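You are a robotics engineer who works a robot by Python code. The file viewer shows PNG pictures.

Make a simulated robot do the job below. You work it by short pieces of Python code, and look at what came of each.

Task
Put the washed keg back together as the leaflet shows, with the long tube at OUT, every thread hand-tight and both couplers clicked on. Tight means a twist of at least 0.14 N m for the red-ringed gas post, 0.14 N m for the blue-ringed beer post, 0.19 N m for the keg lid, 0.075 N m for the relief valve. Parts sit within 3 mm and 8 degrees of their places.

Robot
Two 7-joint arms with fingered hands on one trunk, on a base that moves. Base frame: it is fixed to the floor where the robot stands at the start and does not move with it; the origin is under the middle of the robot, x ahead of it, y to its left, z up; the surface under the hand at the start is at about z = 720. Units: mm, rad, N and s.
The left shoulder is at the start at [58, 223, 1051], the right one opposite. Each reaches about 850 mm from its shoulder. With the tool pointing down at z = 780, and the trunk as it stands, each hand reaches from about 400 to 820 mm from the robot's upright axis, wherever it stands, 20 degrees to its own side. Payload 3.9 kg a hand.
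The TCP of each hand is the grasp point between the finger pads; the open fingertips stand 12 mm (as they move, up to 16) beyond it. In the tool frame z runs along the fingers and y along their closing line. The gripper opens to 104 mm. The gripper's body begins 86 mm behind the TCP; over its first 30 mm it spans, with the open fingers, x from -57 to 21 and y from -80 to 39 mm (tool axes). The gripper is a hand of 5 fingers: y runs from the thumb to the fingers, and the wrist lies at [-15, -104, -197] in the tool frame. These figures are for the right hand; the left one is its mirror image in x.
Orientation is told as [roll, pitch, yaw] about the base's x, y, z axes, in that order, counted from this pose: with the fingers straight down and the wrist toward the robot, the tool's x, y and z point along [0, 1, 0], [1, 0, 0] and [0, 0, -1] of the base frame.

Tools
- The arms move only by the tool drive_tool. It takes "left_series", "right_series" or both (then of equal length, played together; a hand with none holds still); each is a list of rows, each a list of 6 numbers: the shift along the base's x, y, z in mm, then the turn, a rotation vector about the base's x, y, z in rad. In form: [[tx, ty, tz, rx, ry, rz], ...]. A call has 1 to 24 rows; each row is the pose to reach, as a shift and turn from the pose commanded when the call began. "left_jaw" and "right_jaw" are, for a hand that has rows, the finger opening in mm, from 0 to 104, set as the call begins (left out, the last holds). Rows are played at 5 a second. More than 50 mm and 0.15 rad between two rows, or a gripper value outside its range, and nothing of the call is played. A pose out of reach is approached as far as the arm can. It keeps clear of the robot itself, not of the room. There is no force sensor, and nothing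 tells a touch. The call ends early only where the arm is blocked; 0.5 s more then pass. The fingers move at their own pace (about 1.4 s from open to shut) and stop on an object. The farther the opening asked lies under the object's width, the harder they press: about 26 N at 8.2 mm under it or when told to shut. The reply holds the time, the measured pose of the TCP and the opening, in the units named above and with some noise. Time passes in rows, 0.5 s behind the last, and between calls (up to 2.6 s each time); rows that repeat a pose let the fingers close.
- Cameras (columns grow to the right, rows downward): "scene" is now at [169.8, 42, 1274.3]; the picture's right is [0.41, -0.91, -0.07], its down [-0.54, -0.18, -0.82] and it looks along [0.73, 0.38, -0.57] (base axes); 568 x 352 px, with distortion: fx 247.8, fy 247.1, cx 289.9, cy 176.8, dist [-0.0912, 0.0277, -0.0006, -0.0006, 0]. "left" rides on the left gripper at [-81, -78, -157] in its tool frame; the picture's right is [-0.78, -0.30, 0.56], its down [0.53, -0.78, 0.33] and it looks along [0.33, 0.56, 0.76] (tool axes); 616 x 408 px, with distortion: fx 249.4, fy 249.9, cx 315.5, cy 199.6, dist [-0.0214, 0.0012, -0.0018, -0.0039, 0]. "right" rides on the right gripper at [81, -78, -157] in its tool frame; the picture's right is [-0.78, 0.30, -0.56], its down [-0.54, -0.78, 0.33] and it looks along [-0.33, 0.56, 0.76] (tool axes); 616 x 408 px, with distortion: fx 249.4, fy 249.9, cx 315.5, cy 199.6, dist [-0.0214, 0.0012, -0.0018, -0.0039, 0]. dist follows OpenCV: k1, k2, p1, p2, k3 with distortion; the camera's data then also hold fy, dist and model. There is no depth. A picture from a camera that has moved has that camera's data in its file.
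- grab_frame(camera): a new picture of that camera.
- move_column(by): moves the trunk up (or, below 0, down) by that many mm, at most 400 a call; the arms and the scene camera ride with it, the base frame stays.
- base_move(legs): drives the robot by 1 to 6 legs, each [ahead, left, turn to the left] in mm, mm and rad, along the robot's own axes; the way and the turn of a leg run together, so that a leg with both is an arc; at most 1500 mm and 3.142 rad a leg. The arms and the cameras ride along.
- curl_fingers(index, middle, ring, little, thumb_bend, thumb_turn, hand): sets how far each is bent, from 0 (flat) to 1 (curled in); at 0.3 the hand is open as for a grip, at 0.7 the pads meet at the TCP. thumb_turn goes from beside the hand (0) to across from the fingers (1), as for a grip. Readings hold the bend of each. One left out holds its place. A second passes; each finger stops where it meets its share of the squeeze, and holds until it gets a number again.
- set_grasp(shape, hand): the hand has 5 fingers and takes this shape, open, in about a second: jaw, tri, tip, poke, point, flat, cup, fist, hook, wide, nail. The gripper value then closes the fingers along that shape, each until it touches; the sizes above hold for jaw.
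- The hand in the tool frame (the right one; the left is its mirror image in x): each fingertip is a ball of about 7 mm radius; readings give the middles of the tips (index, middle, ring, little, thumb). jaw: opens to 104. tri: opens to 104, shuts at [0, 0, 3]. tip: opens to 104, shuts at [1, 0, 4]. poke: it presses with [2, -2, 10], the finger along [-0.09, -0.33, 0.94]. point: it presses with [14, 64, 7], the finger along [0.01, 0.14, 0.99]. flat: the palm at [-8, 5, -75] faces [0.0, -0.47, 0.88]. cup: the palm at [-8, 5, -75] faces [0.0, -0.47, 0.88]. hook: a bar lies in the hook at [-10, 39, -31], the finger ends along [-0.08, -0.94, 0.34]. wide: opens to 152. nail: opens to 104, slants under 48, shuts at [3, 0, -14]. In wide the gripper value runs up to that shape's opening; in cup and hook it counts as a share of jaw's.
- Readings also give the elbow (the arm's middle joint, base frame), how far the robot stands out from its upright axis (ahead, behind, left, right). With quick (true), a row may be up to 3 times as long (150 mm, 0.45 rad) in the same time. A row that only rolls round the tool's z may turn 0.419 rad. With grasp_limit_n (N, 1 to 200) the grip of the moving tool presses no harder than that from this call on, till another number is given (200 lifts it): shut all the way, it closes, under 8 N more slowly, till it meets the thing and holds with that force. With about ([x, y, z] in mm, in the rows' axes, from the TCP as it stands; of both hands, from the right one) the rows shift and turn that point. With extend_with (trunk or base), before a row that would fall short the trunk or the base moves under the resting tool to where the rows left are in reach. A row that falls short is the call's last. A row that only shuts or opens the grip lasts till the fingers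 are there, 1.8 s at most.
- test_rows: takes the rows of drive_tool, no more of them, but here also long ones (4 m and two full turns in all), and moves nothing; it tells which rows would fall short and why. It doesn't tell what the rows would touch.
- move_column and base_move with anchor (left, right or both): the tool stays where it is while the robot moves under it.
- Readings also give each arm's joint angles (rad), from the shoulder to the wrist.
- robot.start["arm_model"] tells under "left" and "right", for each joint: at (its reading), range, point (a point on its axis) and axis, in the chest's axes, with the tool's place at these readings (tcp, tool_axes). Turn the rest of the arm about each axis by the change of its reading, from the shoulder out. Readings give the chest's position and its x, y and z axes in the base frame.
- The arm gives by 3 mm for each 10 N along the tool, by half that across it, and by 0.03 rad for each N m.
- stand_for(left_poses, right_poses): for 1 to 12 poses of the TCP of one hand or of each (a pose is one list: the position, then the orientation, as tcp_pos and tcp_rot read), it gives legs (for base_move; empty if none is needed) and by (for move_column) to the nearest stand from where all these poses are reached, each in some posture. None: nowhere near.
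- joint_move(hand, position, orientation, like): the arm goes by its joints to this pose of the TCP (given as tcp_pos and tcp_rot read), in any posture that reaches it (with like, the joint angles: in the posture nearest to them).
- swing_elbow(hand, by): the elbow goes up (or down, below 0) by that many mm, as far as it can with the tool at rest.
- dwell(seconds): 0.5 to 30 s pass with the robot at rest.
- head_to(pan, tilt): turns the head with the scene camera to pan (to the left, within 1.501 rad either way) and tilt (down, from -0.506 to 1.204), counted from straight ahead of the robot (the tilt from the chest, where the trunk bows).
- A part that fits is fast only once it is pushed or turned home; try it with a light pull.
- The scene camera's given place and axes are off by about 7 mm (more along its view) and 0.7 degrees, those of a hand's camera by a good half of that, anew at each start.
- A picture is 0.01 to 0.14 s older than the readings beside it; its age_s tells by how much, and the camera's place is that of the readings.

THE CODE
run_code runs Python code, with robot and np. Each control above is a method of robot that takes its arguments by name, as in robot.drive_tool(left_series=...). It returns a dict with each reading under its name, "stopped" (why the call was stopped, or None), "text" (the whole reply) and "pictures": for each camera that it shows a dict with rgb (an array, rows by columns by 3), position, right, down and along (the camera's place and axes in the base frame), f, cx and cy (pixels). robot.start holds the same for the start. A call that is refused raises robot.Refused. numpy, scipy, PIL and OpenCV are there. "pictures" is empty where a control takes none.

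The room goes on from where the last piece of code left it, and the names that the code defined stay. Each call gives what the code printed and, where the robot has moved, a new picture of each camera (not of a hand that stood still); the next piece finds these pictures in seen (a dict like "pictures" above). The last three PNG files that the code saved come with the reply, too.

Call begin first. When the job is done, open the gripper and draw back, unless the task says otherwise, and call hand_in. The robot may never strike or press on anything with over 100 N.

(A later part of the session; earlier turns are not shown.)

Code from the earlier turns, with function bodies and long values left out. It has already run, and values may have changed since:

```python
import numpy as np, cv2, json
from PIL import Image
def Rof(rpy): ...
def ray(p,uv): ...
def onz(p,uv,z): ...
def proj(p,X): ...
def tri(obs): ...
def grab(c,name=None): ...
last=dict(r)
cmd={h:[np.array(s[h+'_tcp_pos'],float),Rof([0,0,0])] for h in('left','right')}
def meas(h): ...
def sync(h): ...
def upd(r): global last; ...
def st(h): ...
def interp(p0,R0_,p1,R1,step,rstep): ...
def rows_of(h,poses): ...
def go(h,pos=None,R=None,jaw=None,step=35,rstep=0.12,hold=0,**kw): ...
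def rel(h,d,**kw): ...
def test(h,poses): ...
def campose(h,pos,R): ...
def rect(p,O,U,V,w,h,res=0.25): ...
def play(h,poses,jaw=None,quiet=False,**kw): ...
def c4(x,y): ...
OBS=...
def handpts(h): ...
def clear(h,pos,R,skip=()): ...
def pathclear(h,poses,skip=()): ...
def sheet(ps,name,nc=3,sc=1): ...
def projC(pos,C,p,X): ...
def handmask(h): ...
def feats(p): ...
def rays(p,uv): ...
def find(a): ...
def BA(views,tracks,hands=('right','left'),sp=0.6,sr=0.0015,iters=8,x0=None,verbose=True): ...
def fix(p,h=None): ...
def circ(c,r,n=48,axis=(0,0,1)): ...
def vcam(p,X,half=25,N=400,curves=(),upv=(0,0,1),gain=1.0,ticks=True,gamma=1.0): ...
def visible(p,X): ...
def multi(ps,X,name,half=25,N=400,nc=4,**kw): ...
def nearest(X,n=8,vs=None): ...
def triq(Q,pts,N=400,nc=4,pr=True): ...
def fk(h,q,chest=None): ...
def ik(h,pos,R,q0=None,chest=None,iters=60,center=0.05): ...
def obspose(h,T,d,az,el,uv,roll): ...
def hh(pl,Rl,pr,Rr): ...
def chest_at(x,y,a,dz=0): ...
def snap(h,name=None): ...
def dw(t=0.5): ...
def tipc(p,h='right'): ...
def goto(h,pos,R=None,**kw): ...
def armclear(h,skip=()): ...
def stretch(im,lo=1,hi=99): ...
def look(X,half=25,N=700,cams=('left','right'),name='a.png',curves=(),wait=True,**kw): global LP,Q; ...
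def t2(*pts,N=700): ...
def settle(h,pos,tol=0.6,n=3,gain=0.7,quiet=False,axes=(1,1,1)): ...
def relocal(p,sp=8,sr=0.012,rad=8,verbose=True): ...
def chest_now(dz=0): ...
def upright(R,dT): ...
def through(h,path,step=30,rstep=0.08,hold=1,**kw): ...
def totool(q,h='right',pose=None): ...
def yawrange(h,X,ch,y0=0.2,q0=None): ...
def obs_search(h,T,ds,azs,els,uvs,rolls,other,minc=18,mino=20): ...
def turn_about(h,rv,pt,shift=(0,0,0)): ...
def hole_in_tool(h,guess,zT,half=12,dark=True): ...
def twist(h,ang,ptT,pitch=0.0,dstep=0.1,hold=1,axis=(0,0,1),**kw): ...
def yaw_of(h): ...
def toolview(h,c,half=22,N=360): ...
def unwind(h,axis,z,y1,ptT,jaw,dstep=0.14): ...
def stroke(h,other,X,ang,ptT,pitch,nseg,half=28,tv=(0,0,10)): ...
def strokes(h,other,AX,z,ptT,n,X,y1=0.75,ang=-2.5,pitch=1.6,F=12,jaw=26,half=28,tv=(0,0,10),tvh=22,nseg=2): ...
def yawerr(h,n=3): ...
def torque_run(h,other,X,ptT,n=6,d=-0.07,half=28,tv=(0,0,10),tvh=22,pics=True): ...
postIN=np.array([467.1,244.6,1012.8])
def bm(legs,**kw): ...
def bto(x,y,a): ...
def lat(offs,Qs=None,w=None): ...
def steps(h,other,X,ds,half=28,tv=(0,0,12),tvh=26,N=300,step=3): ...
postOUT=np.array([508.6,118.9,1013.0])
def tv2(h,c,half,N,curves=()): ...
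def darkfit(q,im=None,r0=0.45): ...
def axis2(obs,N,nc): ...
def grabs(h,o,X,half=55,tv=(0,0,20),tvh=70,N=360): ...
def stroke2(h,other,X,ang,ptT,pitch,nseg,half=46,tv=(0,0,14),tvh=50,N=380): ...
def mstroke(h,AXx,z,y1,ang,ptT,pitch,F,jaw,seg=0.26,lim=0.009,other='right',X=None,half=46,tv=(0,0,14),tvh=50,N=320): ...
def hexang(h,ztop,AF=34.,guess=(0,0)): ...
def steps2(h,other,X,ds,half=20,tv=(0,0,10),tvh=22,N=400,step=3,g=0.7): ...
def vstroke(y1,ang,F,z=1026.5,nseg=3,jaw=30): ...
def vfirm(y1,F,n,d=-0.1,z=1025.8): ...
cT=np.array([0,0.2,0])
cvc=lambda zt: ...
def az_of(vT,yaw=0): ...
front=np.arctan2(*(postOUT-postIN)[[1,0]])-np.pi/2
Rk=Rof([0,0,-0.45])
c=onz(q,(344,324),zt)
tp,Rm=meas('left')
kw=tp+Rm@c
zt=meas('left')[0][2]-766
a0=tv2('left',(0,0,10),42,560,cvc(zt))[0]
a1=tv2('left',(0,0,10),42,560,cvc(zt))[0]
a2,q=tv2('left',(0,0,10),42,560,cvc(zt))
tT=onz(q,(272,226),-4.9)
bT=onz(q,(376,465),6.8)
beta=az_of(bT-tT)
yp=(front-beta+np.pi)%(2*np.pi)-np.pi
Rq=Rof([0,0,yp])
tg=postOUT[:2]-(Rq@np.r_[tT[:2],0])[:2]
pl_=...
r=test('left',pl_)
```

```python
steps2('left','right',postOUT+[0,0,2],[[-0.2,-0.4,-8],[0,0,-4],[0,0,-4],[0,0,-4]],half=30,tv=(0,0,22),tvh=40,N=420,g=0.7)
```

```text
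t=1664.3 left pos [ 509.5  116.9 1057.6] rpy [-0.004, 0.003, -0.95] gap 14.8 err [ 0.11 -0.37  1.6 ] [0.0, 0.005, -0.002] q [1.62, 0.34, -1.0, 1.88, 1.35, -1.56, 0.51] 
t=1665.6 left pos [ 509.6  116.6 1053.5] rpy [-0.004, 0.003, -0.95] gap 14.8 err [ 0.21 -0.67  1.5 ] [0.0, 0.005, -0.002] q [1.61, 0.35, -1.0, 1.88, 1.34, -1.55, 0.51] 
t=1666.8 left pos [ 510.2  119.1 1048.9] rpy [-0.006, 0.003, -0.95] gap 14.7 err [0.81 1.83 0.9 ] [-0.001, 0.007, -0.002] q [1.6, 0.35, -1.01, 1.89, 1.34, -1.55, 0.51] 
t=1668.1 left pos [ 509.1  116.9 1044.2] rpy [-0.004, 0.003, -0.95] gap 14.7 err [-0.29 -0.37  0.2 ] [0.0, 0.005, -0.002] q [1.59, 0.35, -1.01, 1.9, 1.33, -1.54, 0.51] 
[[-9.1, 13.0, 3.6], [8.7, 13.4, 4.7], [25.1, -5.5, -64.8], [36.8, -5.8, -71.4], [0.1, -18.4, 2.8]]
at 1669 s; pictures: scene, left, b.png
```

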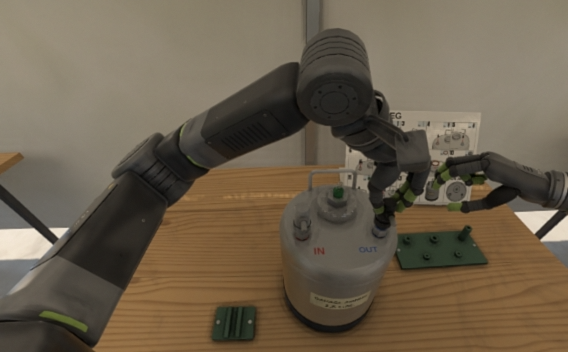

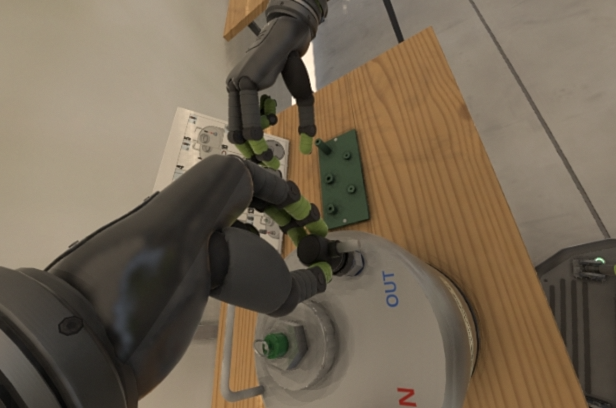

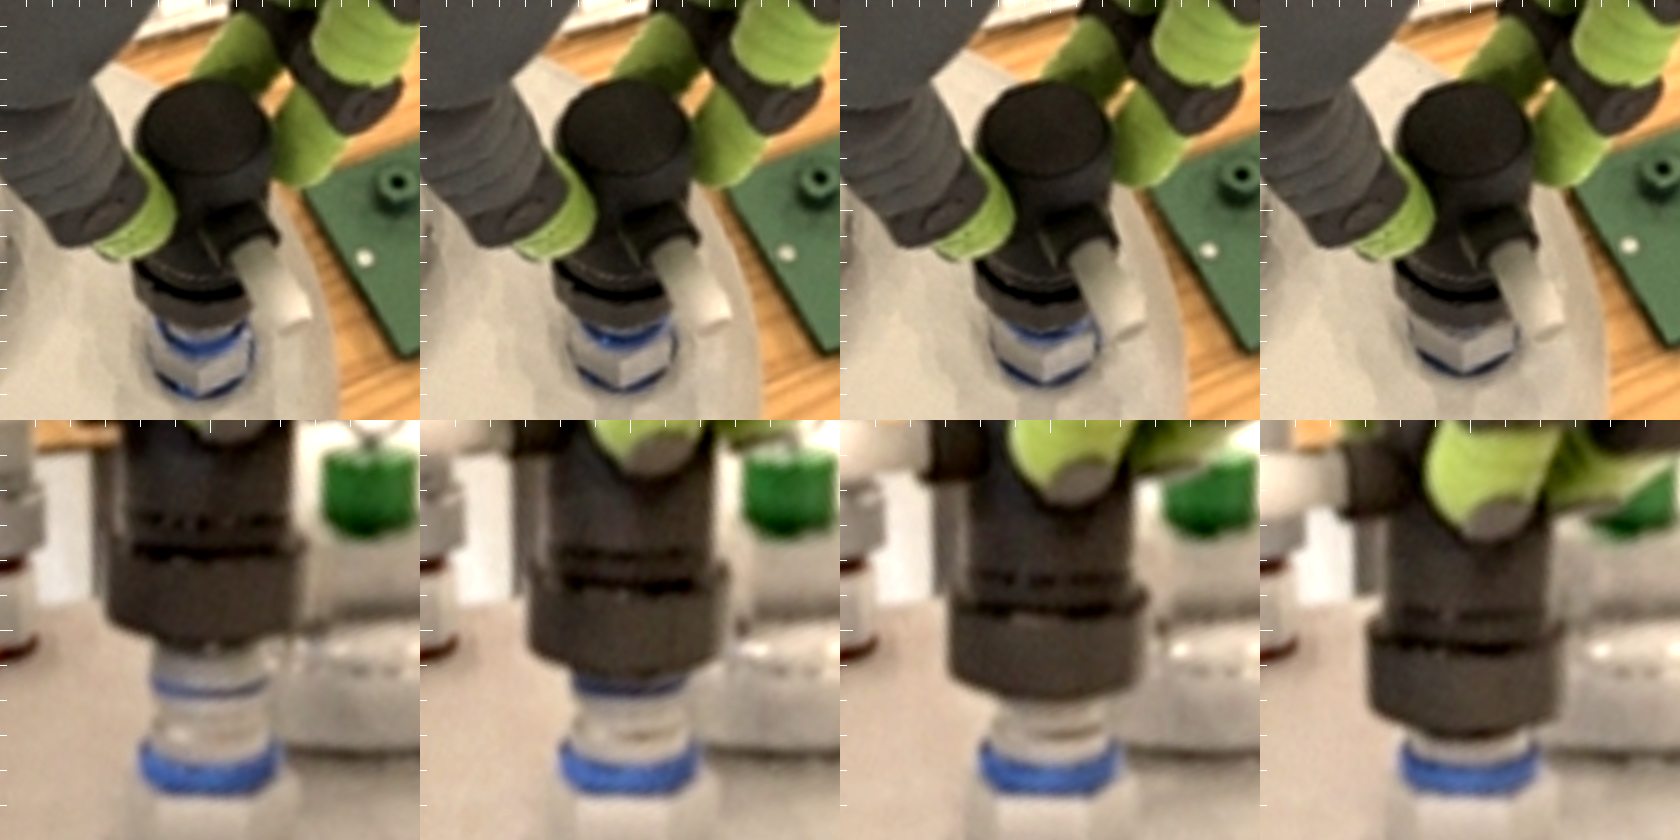

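```python
import inspect
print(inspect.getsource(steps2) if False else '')
st()
print(meas('left'), cmd('left') if callable(cmd) else cmd)
```

```text
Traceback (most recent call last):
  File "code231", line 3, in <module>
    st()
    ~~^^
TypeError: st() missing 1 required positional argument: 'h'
at 1669 s; pictures: none, as the robot has not moved
```

```python
import inspect
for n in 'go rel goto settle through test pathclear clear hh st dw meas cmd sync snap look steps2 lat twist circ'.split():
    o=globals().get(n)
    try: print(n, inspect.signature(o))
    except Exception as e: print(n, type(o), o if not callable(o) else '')
st('left'); st('right')
print(postOUT, postIN)
```

```text
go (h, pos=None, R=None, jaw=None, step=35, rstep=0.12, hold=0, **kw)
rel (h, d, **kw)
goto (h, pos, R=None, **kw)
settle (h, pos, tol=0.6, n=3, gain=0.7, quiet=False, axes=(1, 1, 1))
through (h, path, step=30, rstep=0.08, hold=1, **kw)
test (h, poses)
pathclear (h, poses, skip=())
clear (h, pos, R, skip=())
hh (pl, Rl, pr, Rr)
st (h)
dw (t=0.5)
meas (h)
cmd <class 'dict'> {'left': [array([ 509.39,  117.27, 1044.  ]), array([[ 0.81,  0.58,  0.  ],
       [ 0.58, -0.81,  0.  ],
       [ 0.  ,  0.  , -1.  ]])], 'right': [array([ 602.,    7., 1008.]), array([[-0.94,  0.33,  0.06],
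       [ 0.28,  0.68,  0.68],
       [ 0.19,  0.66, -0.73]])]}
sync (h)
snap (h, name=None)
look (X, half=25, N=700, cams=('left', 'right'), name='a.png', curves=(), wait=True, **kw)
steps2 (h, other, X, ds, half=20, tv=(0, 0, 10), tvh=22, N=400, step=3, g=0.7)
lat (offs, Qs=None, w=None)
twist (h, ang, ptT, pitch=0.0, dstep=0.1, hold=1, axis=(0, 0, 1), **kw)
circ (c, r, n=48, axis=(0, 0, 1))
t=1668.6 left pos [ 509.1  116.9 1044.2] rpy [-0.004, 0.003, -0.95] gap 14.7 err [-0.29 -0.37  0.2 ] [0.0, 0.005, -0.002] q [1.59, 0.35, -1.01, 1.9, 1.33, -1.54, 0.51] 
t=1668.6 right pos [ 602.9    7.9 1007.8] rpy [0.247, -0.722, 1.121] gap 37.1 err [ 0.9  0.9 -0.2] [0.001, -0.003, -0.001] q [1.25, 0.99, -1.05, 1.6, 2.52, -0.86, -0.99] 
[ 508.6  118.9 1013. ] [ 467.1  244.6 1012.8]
at 1669 s; pictures: none, as the robot has not moved
```

```python
go('left',jaw=0,hold=3,grasp_limit_n=20)
st('left')
steps2('left','right',postOUT+np.array([0,0,-5]),[[0,0,-3],[0,0,-3],[0,0,-2.5]],half=30,tv=(0,0,22),tvh=40,N=420,g=0.7)
```

```text
t=1669.4 left pos [ 509.   117.  1044.1] rpy [-0.004, 0.003, -0.95] gap 13.7 err [-0.39 -0.27  0.1 ] [0.0, 0.005, -0.002] q [1.59, 0.35, -1.01, 1.9, 1.33, -1.54, 0.52] 
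t=1669.4 left pos [ 509.   117.  1044.1] rpy [-0.004, 0.003, -0.95] gap 13.7 err [-0.39 -0.27  0.1 ] [0.0, 0.005, -0.002] q [1.59, 0.35, -1.01, 1.9, 1.33, -1.54, 0.52] 
t=1670.0 left pos [ 508.3  117.3 1041.3] rpy [-0.004, 0.003, -0.95] gap 13.6 err [-1.09  0.03  0.3 ] [0.0, 0.005, -0.002] q [1.59, 0.35, -1.02, 1.9, 1.32, -1.54, 0.52] 
t=1671.1 left pos [ 510.4  117.9 1039.4] rpy [-0.004, 0.003, -0.95] gap 13.7 err [1.01 0.63 1.4 ] [0.0, 0.005, -0.002] q [1.58, 0.36, -1.02, 1.9, 1.32, -1.53, 0.51] 
t=1672.1 left pos [ 510.1  118.2 1039.5] rpy [-0.004, 0.001, -0.95] gap 13.8 err [0.71 0.93 4.  ] [-0.002, 0.004, -0.002] q [1.58, 0.36, -1.02, 1.91, 1.32, -1.53, 0.51] 
[[-10.4, 12.5, 3.7], [8.0, 12.1, 4.6], [25.1, -5.5, -64.8], [36.8, -5.8, -71.4], [-1.7, -18.1, 2.3]]
at 1673 s; pictures: scene, left, b.png
```

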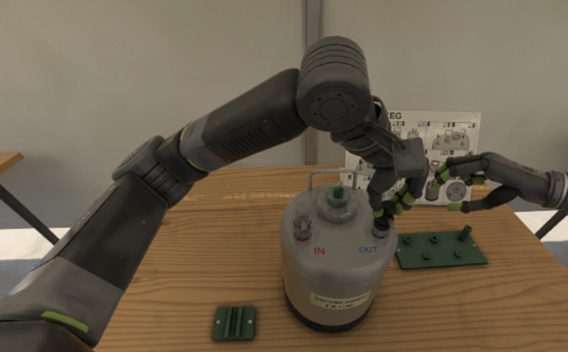

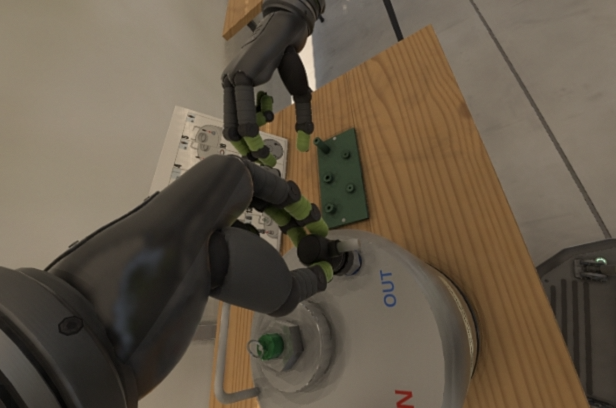

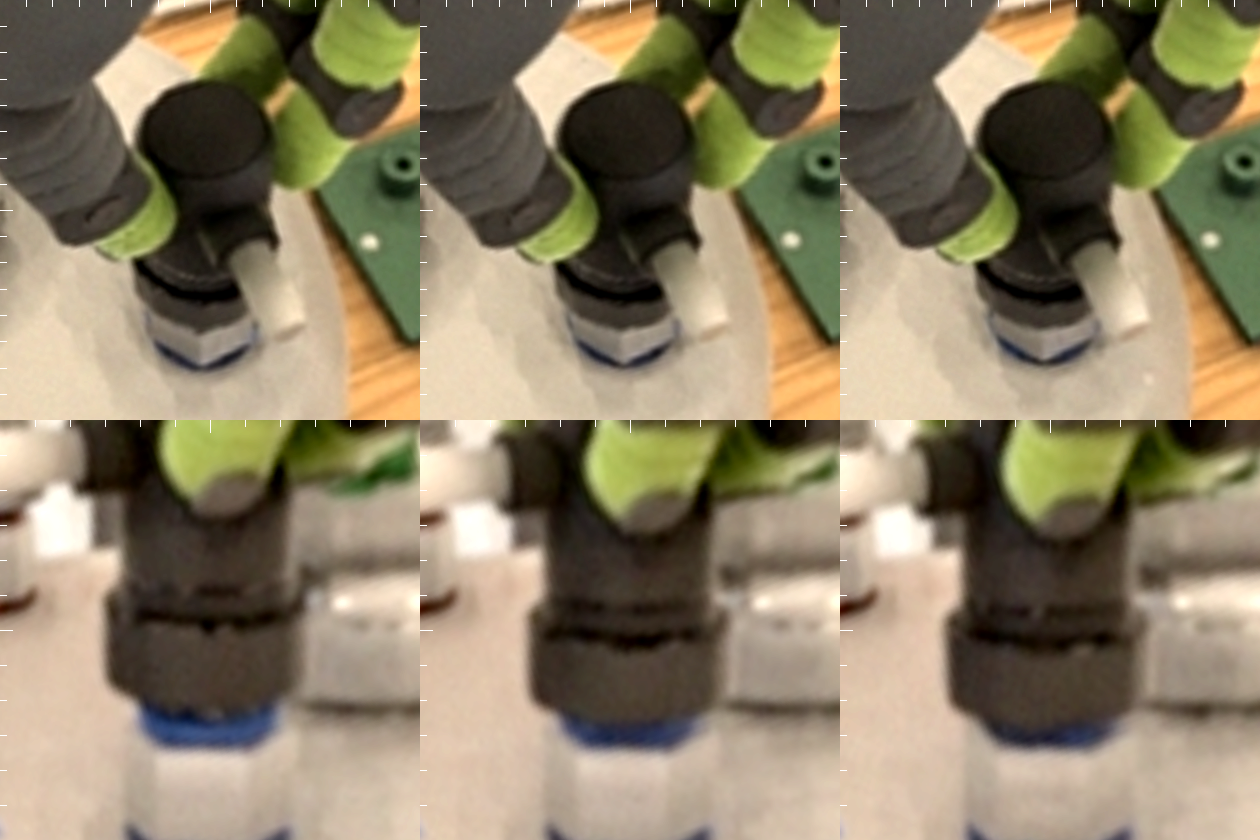

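```python
steps2('left','right',postOUT+np.array([0,0,-5]),[[0,0,-1.5],[0,0,-1.5],[0,0,-1.5]],half=30,tv=(0,0,22),tvh=40,N=420,g=0.7)
```

```text
t=1673.1 left pos [ 510.4  117.9 1039.5] rpy [-0.004, -0.004, -0.952] gap 13.9 err [1.01 0.63 5.5 ] [-0.006, 0.001, -0.004] q [1.58, 0.36, -1.02, 1.91, 1.31, -1.53, 0.52] 
t=1674.3 left pos [ 510.4  117.9 1039.2] rpy [-0.004, -0.006, -0.952] gap 14.0 err [1.01 0.63 6.7 ] [-0.007, -0.0, -0.004] q [1.58, 0.36, -1.02, 1.91, 1.31, -1.53, 0.51] 
t=1675.5 left pos [ 510.   118.1 1039. ] rpy [-0.004, -0.006, -0.952] gap 14.0 err [0.61 0.83 8.  ] [-0.007, -0.0, -0.004] q [1.57, 0.36, -1.02, 1.91, 1.31, -1.52, 0.51] 
[[-10.4, 12.5, 3.7], [9.3, 12.3, 3.9], [25.1, -5.5, -64.8], [36.8, -5.8, -71.4], [-1.7, -18.1, 2.3]]
at 1676 s; pictures: scene, b.png
```

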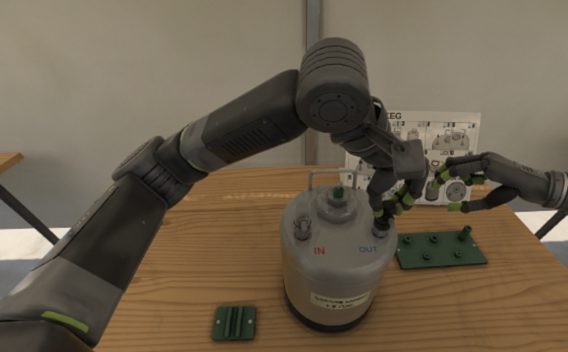

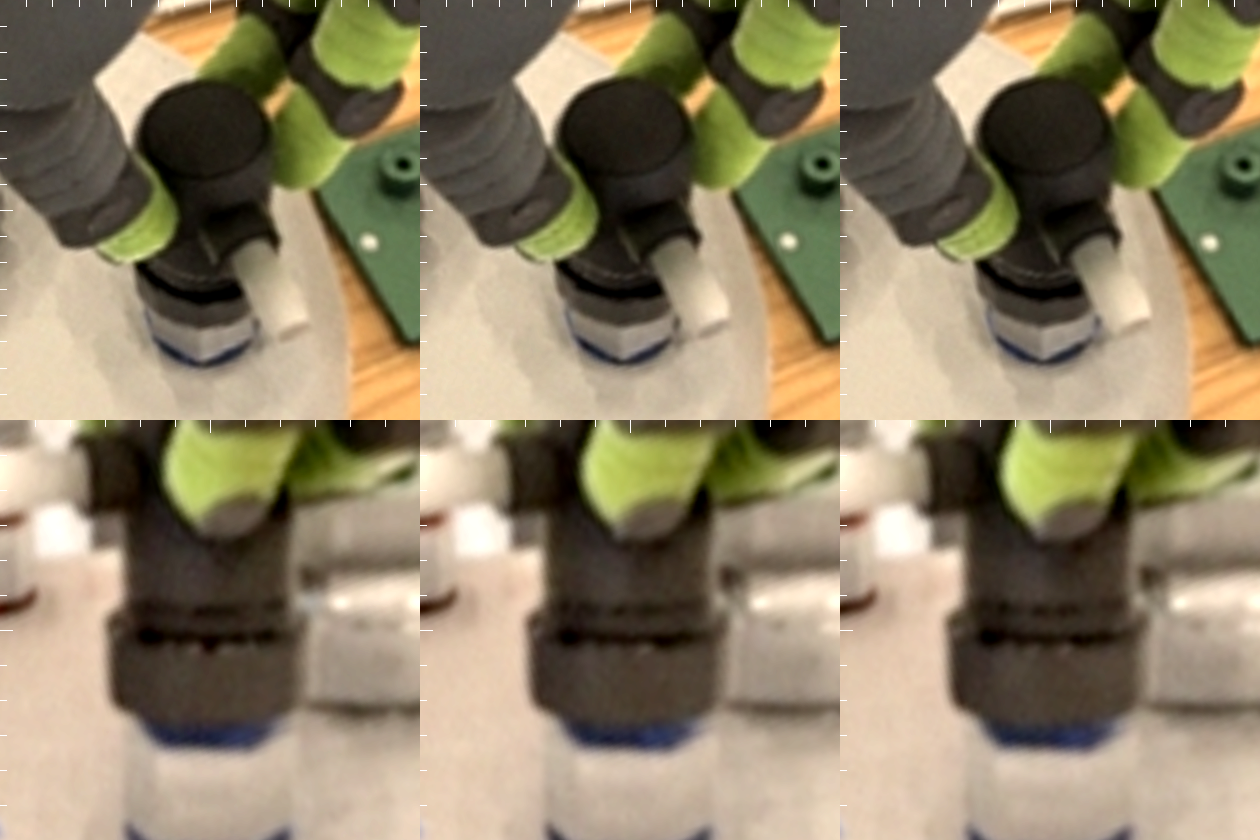

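```python
steps2('left','right',postOUT+np.array([0,0,-5]),[[0,0,5],[0,0,3],[0,0,2],[0,0,1.5]],half=30,tv=(0,0,22),tvh=40,N=340,g=0.7)
```

```text
t=1676.7 left pos [ 510.4  118.1 1039.6] rpy [-0.001, 0.001, -0.951] gap 13.9 err [1.01 0.83 3.6 ] [0.0, 0.001, -0.003] q [1.58, 0.36, -1.02, 1.9, 1.32, -1.53, 0.51] 
t=1677.7 left pos [ 510.6  118.  1040. ] rpy [-0.002, 0.005, -0.954] gap 13.4 err [1.21 0.73 1.  ] [0.003, 0.005, -0.006] q [1.58, 0.35, -1.02, 1.9, 1.32, -1.54, 0.51] 
t=1678.7 left pos [ 510.1  117.8 1040. ] rpy [-0.002, 0.003, -0.954] gap 13.1 err [ 0.71  0.53 -1.  ] [0.001, 0.003, -0.006] q [1.58, 0.36, -1.02, 1.9, 1.32, -1.54, 0.51] 
t=1679.8 left pos [ 509.8  117.4 1038.3] rpy [-0.002, 0.003, -0.954] gap 13.0 err [ 0.41  0.13 -4.2 ] [0.001, 0.003, -0.006] q [1.58, 0.36, -1.02, 1.91, 1.32, -1.54, 0.52] 
[[-10.4, 12.5, 3.7], [9.3, 12.3, 3.9], [25.1, -5.5, -64.8], [36.8, -5.8, -71.4], [-1.7, -18.1, 2.3]]
at 1680 s; pictures: scene, b.png
```

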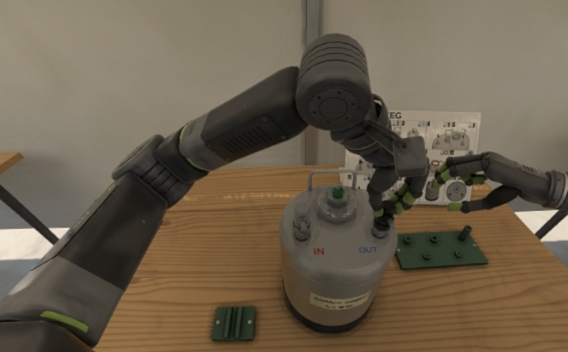

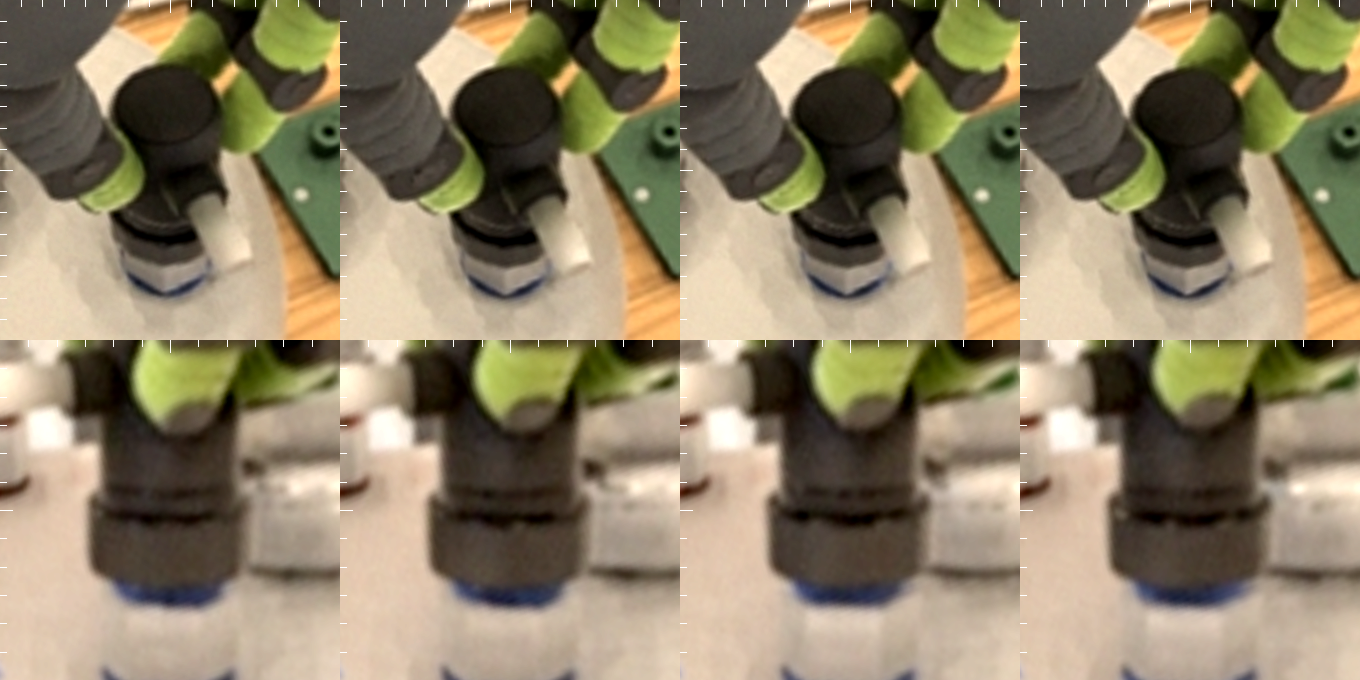

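```python
rel('left',[0,0,-3.0]); st('left')
go('left',jaw=40,hold=4,grasp_limit_n=12); st('left')
rel('left',[0,0,15]); st('left')
look(postOUT+np.array([0,0,5]),half=40,N=600,cams=('left','right'),gamma=0.7)
```

```text
t=1680.7 left pos [ 509.8  117.1 1037.9] rpy [0.002, -0.001, -0.949] gap 13.0 err [ 0.41 -0.17 -1.6 ] [0.0, -0.002, -0.001] q [1.58, 0.36, -1.02, 1.91, 1.32, -1.54, 0.52] 
t=1680.7 left pos [ 509.8  117.1 1037.9] rpy [0.002, -0.001, -0.949] gap 13.0 err [ 0.41 -0.17 -1.6 ] [0.0, -0.002, -0.001] q [1.58, 0.36, -1.02, 1.91, 1.32, -1.54, 0.52] 
t=1682.8 left pos [ 509.6  117.2 1039.5] rpy [-0.003, 0.002, -0.95] gap 41.4 err [ 0.21 -0.07  0.  ] [-0.0, 0.004, -0.002] q [1.58, 0.35, -1.02, 1.9, 1.32, -1.54, 0.51] 
t=1682.8 left pos [ 509.6  117.2 1039.5] rpy [-0.003, 0.002, -0.95] gap 41.4 err [ 0.21 -0.07  0.  ] [-0.0, 0.004, -0.002] q [1.58, 0.35, -1.02, 1.9, 1.32, -1.54, 0.51] 
t=1683.5 left pos [ 507.8  117.  1057.1] rpy [-0.002, 0.004, -0.95] gap 41.4 err [-1.59 -0.27  2.6 ] [0.002, 0.004, -0.002] q [1.62, 0.34, -1.0, 1.88, 1.35, -1.56, 0.51] 
t=1683.5 left pos [ 507.8  117.  1057.1] rpy [-0.002, 0.004, -0.95] gap 41.4 err [-1.59 -0.27  2.6 ] [0.002, 0.004, -0.002] q [1.62, 0.34, -1.0, 1.88, 1.35, -1.56, 0.51]
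at 1684 s; pictures: scene, left, a.png
```

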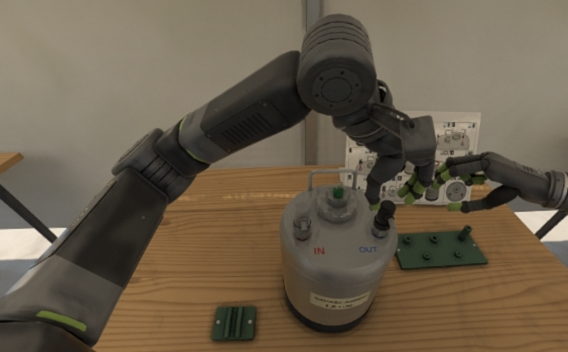

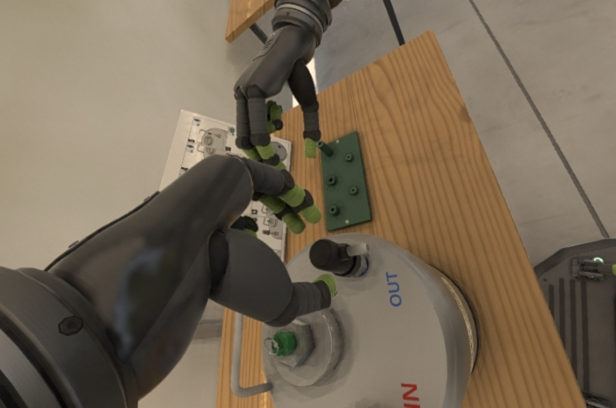

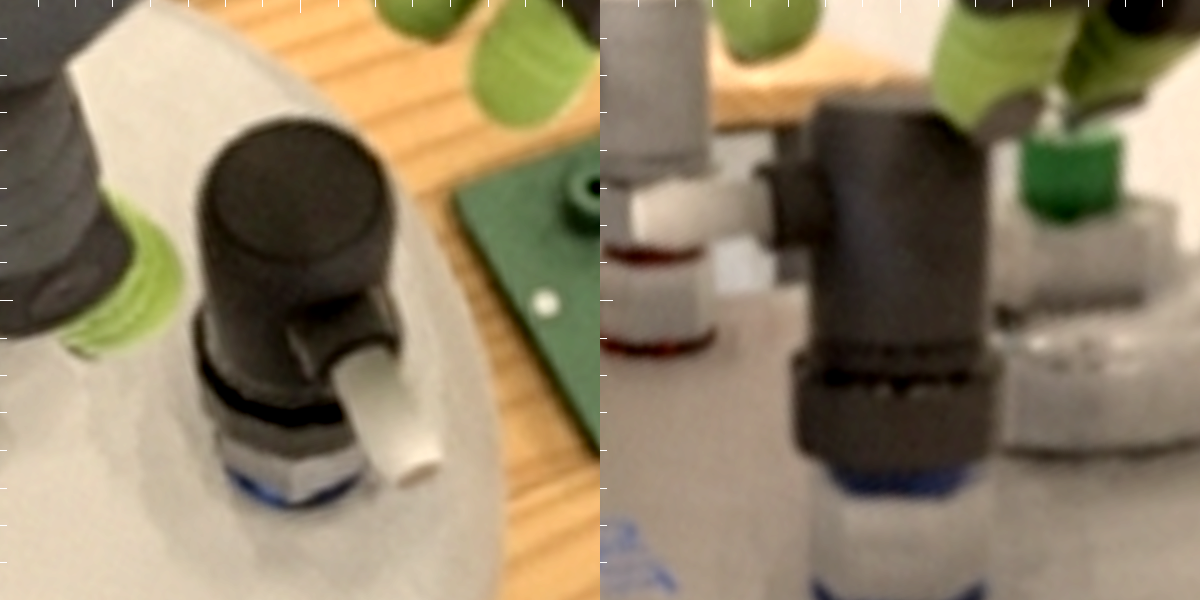

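```python
rel('left',[0,0,50]); st('left')
mid=(postIN+postOUT)/2
look(mid+np.array([0,0,5]),half=110,N=700,cams=('left','right'),gamma=0.7)
```

```text
t=1684.9 left pos [ 509.3  119.2 1104. ] rpy [-0.001, 0.004, -0.952] gap 41.4 err [-0.09  1.93 -0.5 ] [0.003, 0.003, -0.004] q [1.71, 0.3, -0.95, 1.79, 1.42, -1.62, 0.49] 
t=1684.9 left pos [ 509.3  119.2 1104. ] rpy [-0.001, 0.004, -0.952] gap 41.4 err [-0.09  1.93 -0.5 ] [0.003, 0.003, -0.004] q [1.71, 0.3, -0.95, 1.79, 1.42, -1.62, 0.49]
at 1685 s; pictures: scene, left, a.png
```

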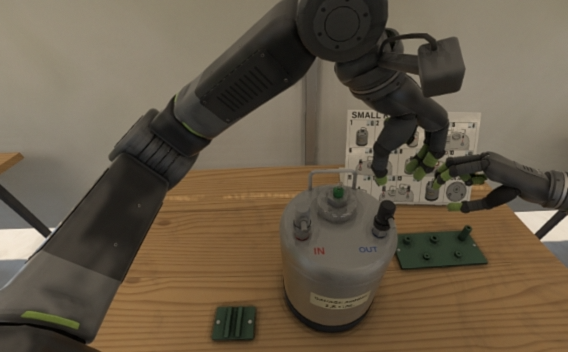

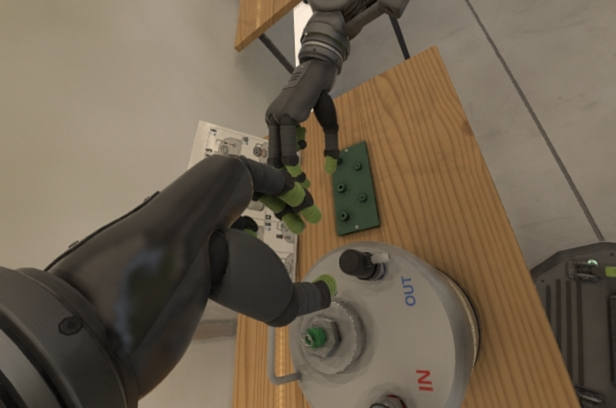

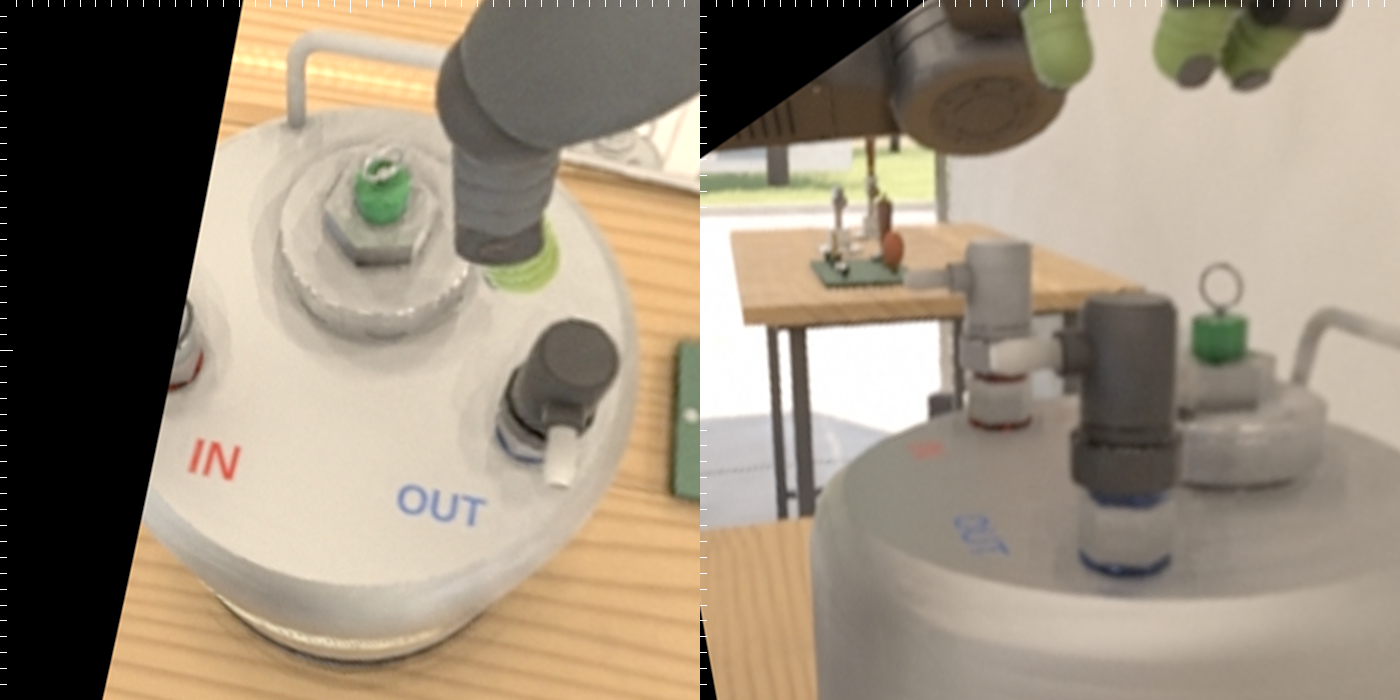

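```python
from PIL import Image
look(postIN+np.array([0,0,2]),half=38,N=600,cams=('right',),gamma=0.7,name='c1.png')
look(postOUT+np.array([0,0,2]),half=38,N=600,cams=('right',),gamma=0.7,name='c2.png')
a=Image.open('c1.png');b=Image.open('c2.png')
im=Image.new('RGB',(a.width+b.width,a.height));im.paste(a,(0,0));im.paste(b,(a.width,0));im.save('a.png')
# barb check
def barbline(p,z=1034):
    return np.array([[p[0],p[1],z]])+np.linspace(0,35,10)[:,None]*np.array([np.cos(np.radians(-161.7)),np.sin(np.radians(-161.7)),0])
look(postOUT+np.array([-10,-3,20]),half=40,N=600,cams=('left','scene'),gamma=0.7,curves=[barbline(postOUT)],name='b.png')
```

```text
at 1687 s; pictures: scene, c2.png, a.png, b.png
```

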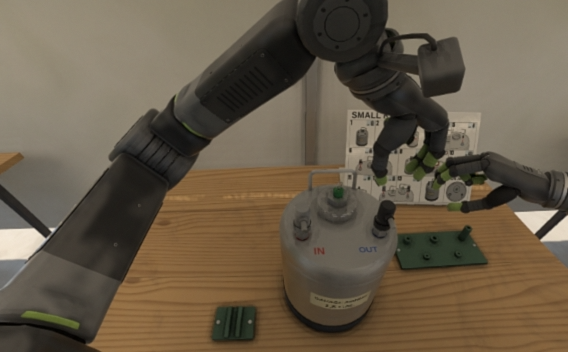

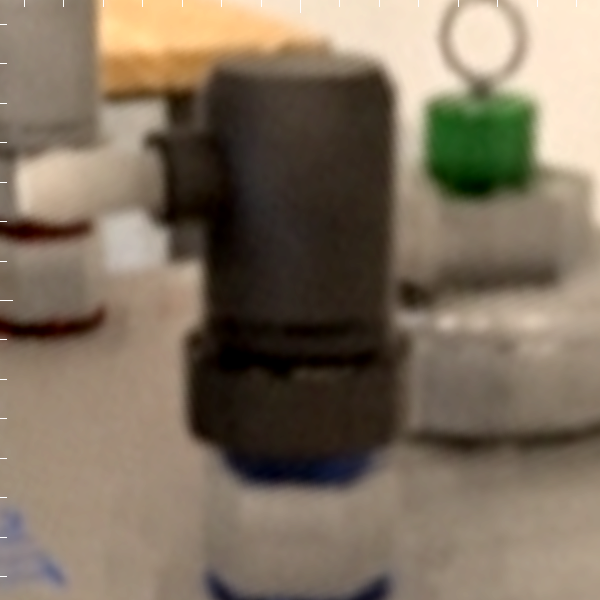

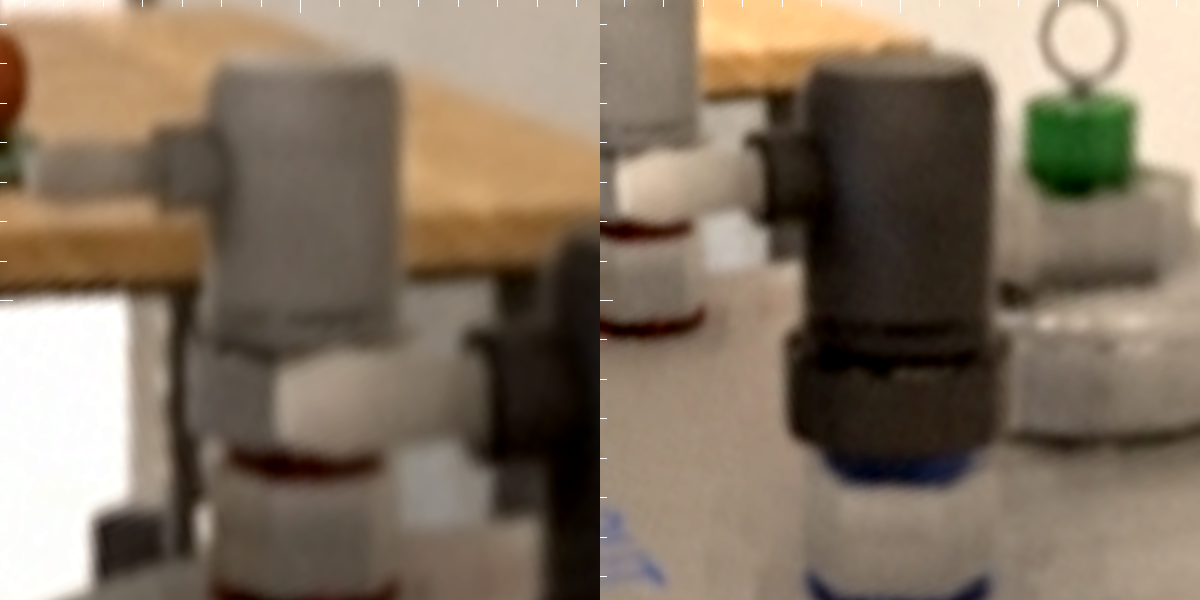

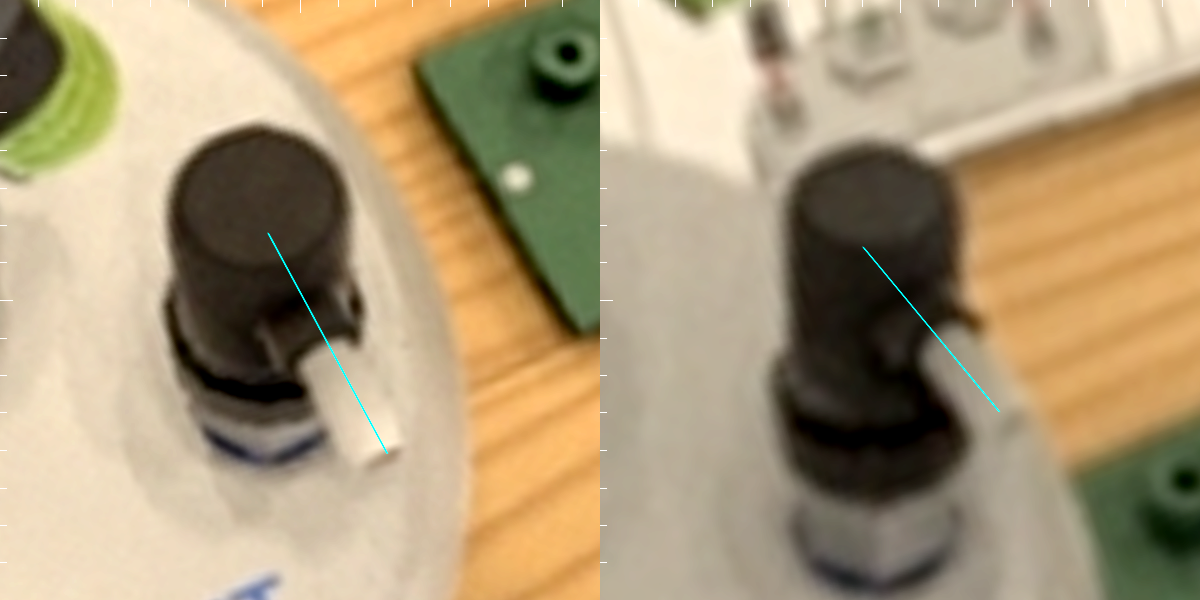

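```python
Rl=cmd['left'][1]; Rr=cmd['right'][1]
pl=[(np.array([490,220,1125.]),Rl),(np.array([460,330,1125.]),Rl),(np.array([440,420,1110.]),Rl)]
pr=[(np.array([590,-60,1030.]),Rr),(np.array([560,-130,1060.]),Rr)]
print(test('right',pr)); 
try: print(pathclear('right',pr))
except Exception as e: print('pc',e)
print(test('left',pl))
try: print(pathclear('left',pl))
except Exception as e: print('pc',e)
```

```text
every row is in reach
right fingertips at the last pose, as now bent (base frame): [[560.0, -107.0, 1074.0], [577.0, -112.0, 1071.0], [578.0, -179.0, 1090.0], [588.0, -187.0, 1092.0], [552.0, -145.0, 1039.0]]
{'stopped': None, 'text': 'every row is in reach\nright fingertips at the last pose, as now bent (base frame): [[560.0, -107.0, 1074.0], [577.0, -112.0, 1071.0], [578.0, -179.0, 1090.0], [588.0, -187.0, 1092.0], [552.0, -145.0, 1039.0]]', 'every row is in reach': '', 'right fingertips at the last pose, as now bent (base frame)': [[560.0, -107.0, 1074.0], [577.0, -112.0, 1071.0], [578.0, -179.0, 1090.0], [588.0, -187.0, 1092.0], [552.0, -145.0, 1039.0]], 'pictures': {}}
[(77.4, 'keg'), (131.7, 'keg')]
every row is in reach
left fingertips at the last pose, as now bent (base frame): [[448.0, 393.0, 1107.0], [463.0, 404.0, 1107.0], [456.0, 441.0, 1166.0], [465.0, 448.0, 1173.0], [423.0, 443.0, 1108.0]]
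{'stopped': None, 'text': 'every row is in reach\nleft fingertips at the last pose, as now bent (base frame): [[448.0, 393.0, 1107.0], [463.0, 404.0, 1107.0], [456.0, 441.0, 1166.0], [465.0, 448.0, 1173.0], [423.0, 443.0, 1108.0]]', 'every row is in reach': '', 'left fingertips at the last pose, as now bent (base frame)': [[448.0, 393.0, 1107.0], [463.0, 404.0, 1107.0], [456.0, 441.0, 1166.0], [465.0, 448.0, 1173.0], [423.0, 443.0, 1108.0]], 'pictures': {}}
[(58.9, 'postIN'), (68.1, 'valveon'), (73.2, 'postIN')]
at 1687 s; pictures: scene
```

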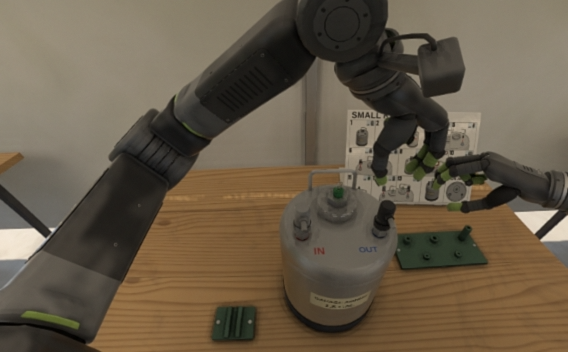

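```python
for p,R in pr: go('right',p,R)
go('right',jaw=80,hold=2)
for p,R in pl: go('left',p,R)
go('left',jaw=80,hold=2)
st('left'); st('right')
look(np.array([505,187,960.]),half=190,N=700,cams=('scene','right'),gamma=0.8)
```

```text
t=1688.0 right pos [ 589.8  -59.9 1029.6] rpy [0.246, -0.722, 1.12] gap 37.1 err [-0.2  0.1 -0.4] [0.0, -0.004, -0.003] q [1.23, 1.1, -0.96, 1.55, 2.58, -1.03, -1.02] 
t=1689.2 right pos [ 560.7 -129.8 1060.5] rpy [0.247, -0.722, 1.121] gap 37.1 err [0.7 0.2 0.5] [0.001, -0.003, -0.001] q [1.21, 1.23, -0.87, 1.5, 2.66, -1.2, -1.03] 
t=1690.6 right pos [ 560.6 -129.8 1060.5] rpy [0.247, -0.722, 1.121] gap 79.3 err [0.6 0.2 0.5] [0.001, -0.003, -0.001] q [1.21, 1.23, -0.87, 1.5, 2.66, -1.2, -1.03] 
t=1691.9 left pos [ 489.5  221.1 1128. ] rpy [-0.001, 0.002, -0.95] gap 41.4 err [-0.5  1.1  3. ] [0.001, 0.002, -0.002] q [1.68, 0.56, -0.79, 1.93, 1.59, -1.71, 0.41] 
t=1693.4 left pos [ 460.5  330.  1126.8] rpy [-0.001, 0.005, -0.949] gap 41.4 err [0.5 0.  1.8] [0.003, 0.004, -0.001] q [1.6, 0.87, -0.63, 2.03, 1.79, -1.75, 0.26] 
t=1695.0 left pos [ 439.4  419.2 1110.5] rpy [-0.001, 0.005, -0.949] gap 41.4 err [-0.6 -0.8  0.5] [0.003, 0.004, -0.001] q [1.42, 1.16, -0.47, 2.04, 1.92, -1.74, 0.02] 
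t=1696.4 left pos [ 439.4  419.2 1110.4] rpy [-0.001, 0.005, -0.949] gap 78.2 err [-0.6 -0.8  0.4] [0.003, 0.004, -0.001] q [1.42, 1.16, -0.47, 2.04, 1.92, -1.74, 0.02] 
t=1696.4 left pos [ 439.4  419.2 1110.4] rpy [-0.001, 0.005, -0.949] gap 78.2 err [-0.6 -0.8  0.4] [0.003, 0.004, -0.001] q [1.42, 1.16, -0.47, 2.04, 1.92, -1.74, 0.02] 
t=1696.4 right pos [ 559.9 -128.9 1060.3] rpy [0.246, -0.719, 1.122] gap 79.3 err [-0.1  1.1  0.3] [-0.002, -0.002, -0.001] q [1.22, 1.23, -0.87, 1.5, 2.66, -1.21, -1.03]
at 1697 s; pictures: scene, right, left, a.png
```

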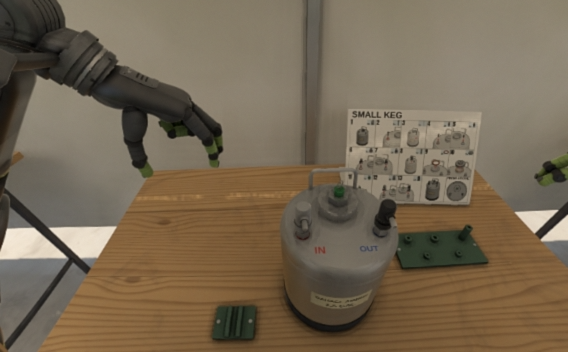

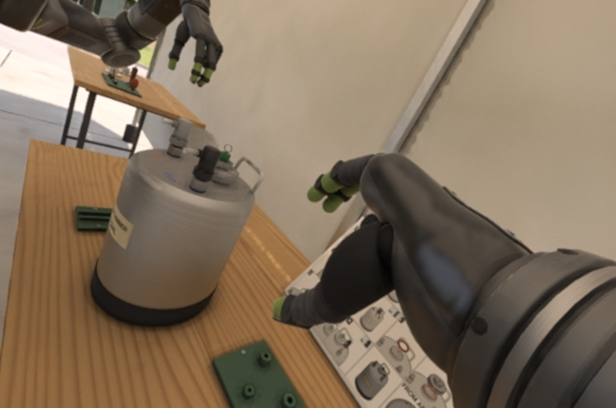

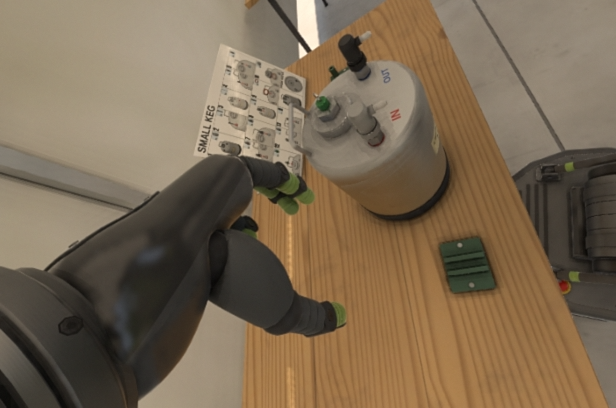

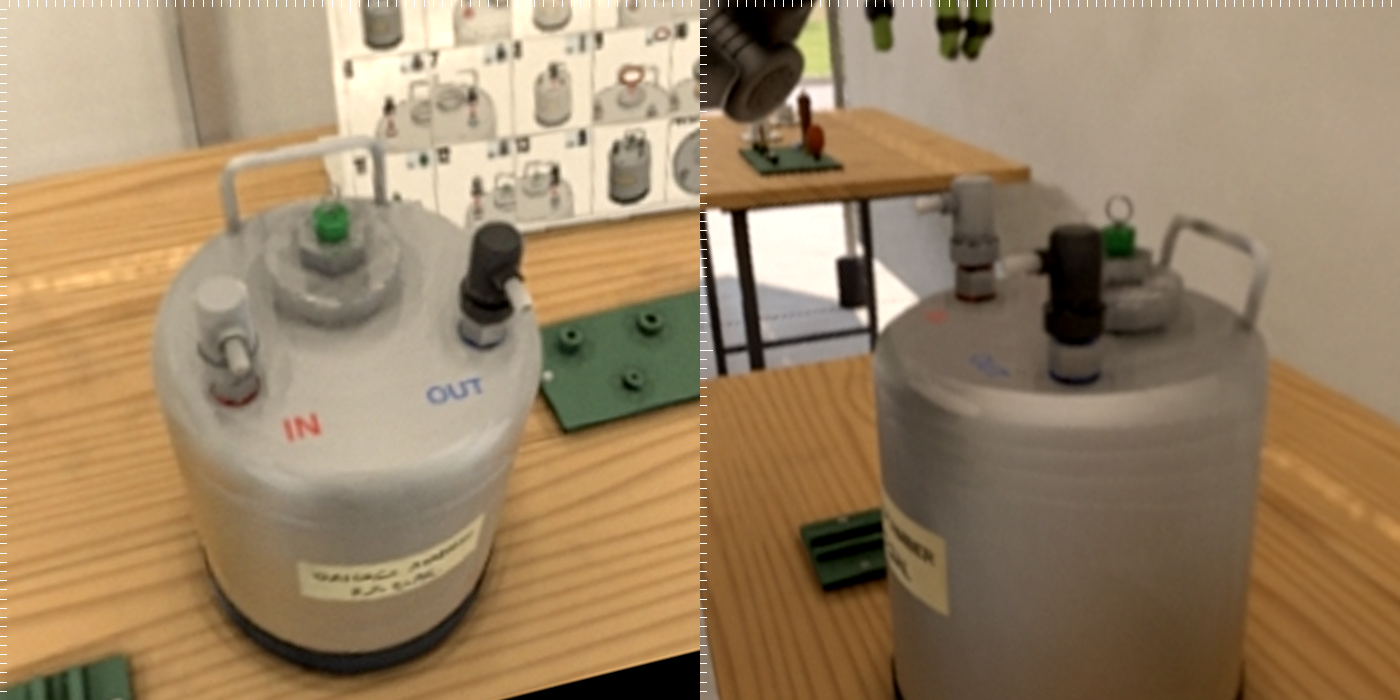

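```python
dw(5)
look(np.array([505,187,1005.]),half=105,N=520,cams=('scene','left','right'),gamma=0.8)
```

```text
at 1702 s; pictures: scene, a.png
```

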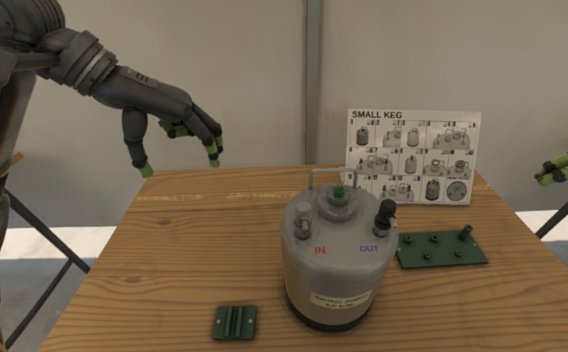

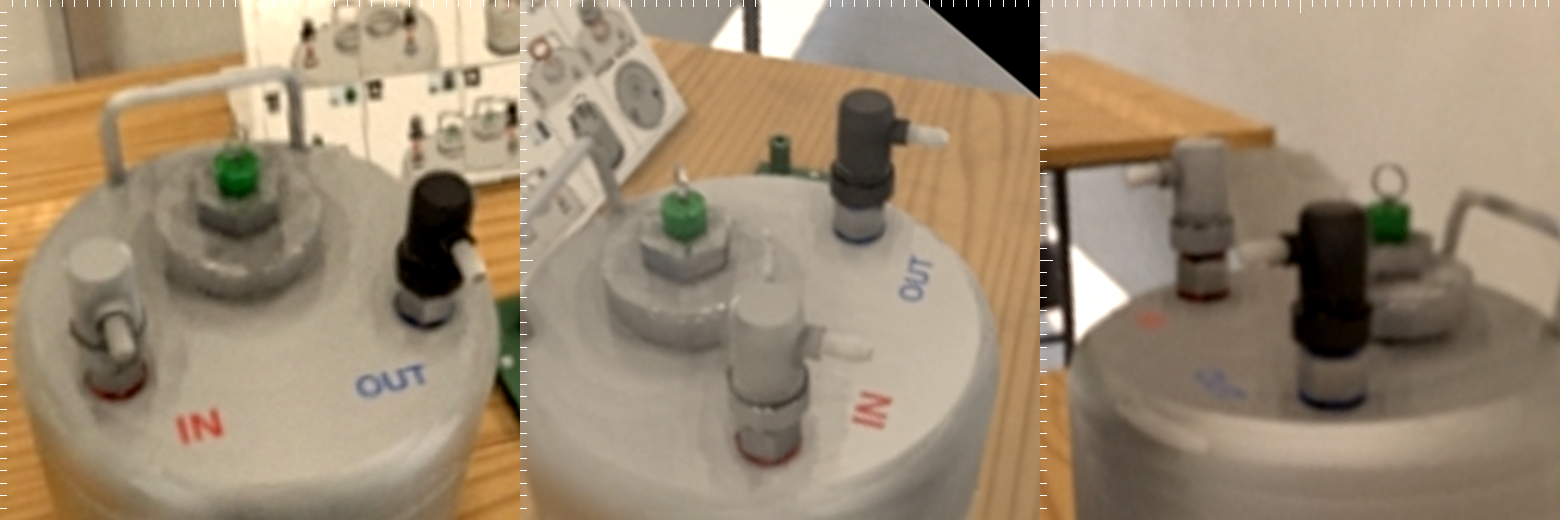

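Request:
hand_in()

```text
Handed in.
```

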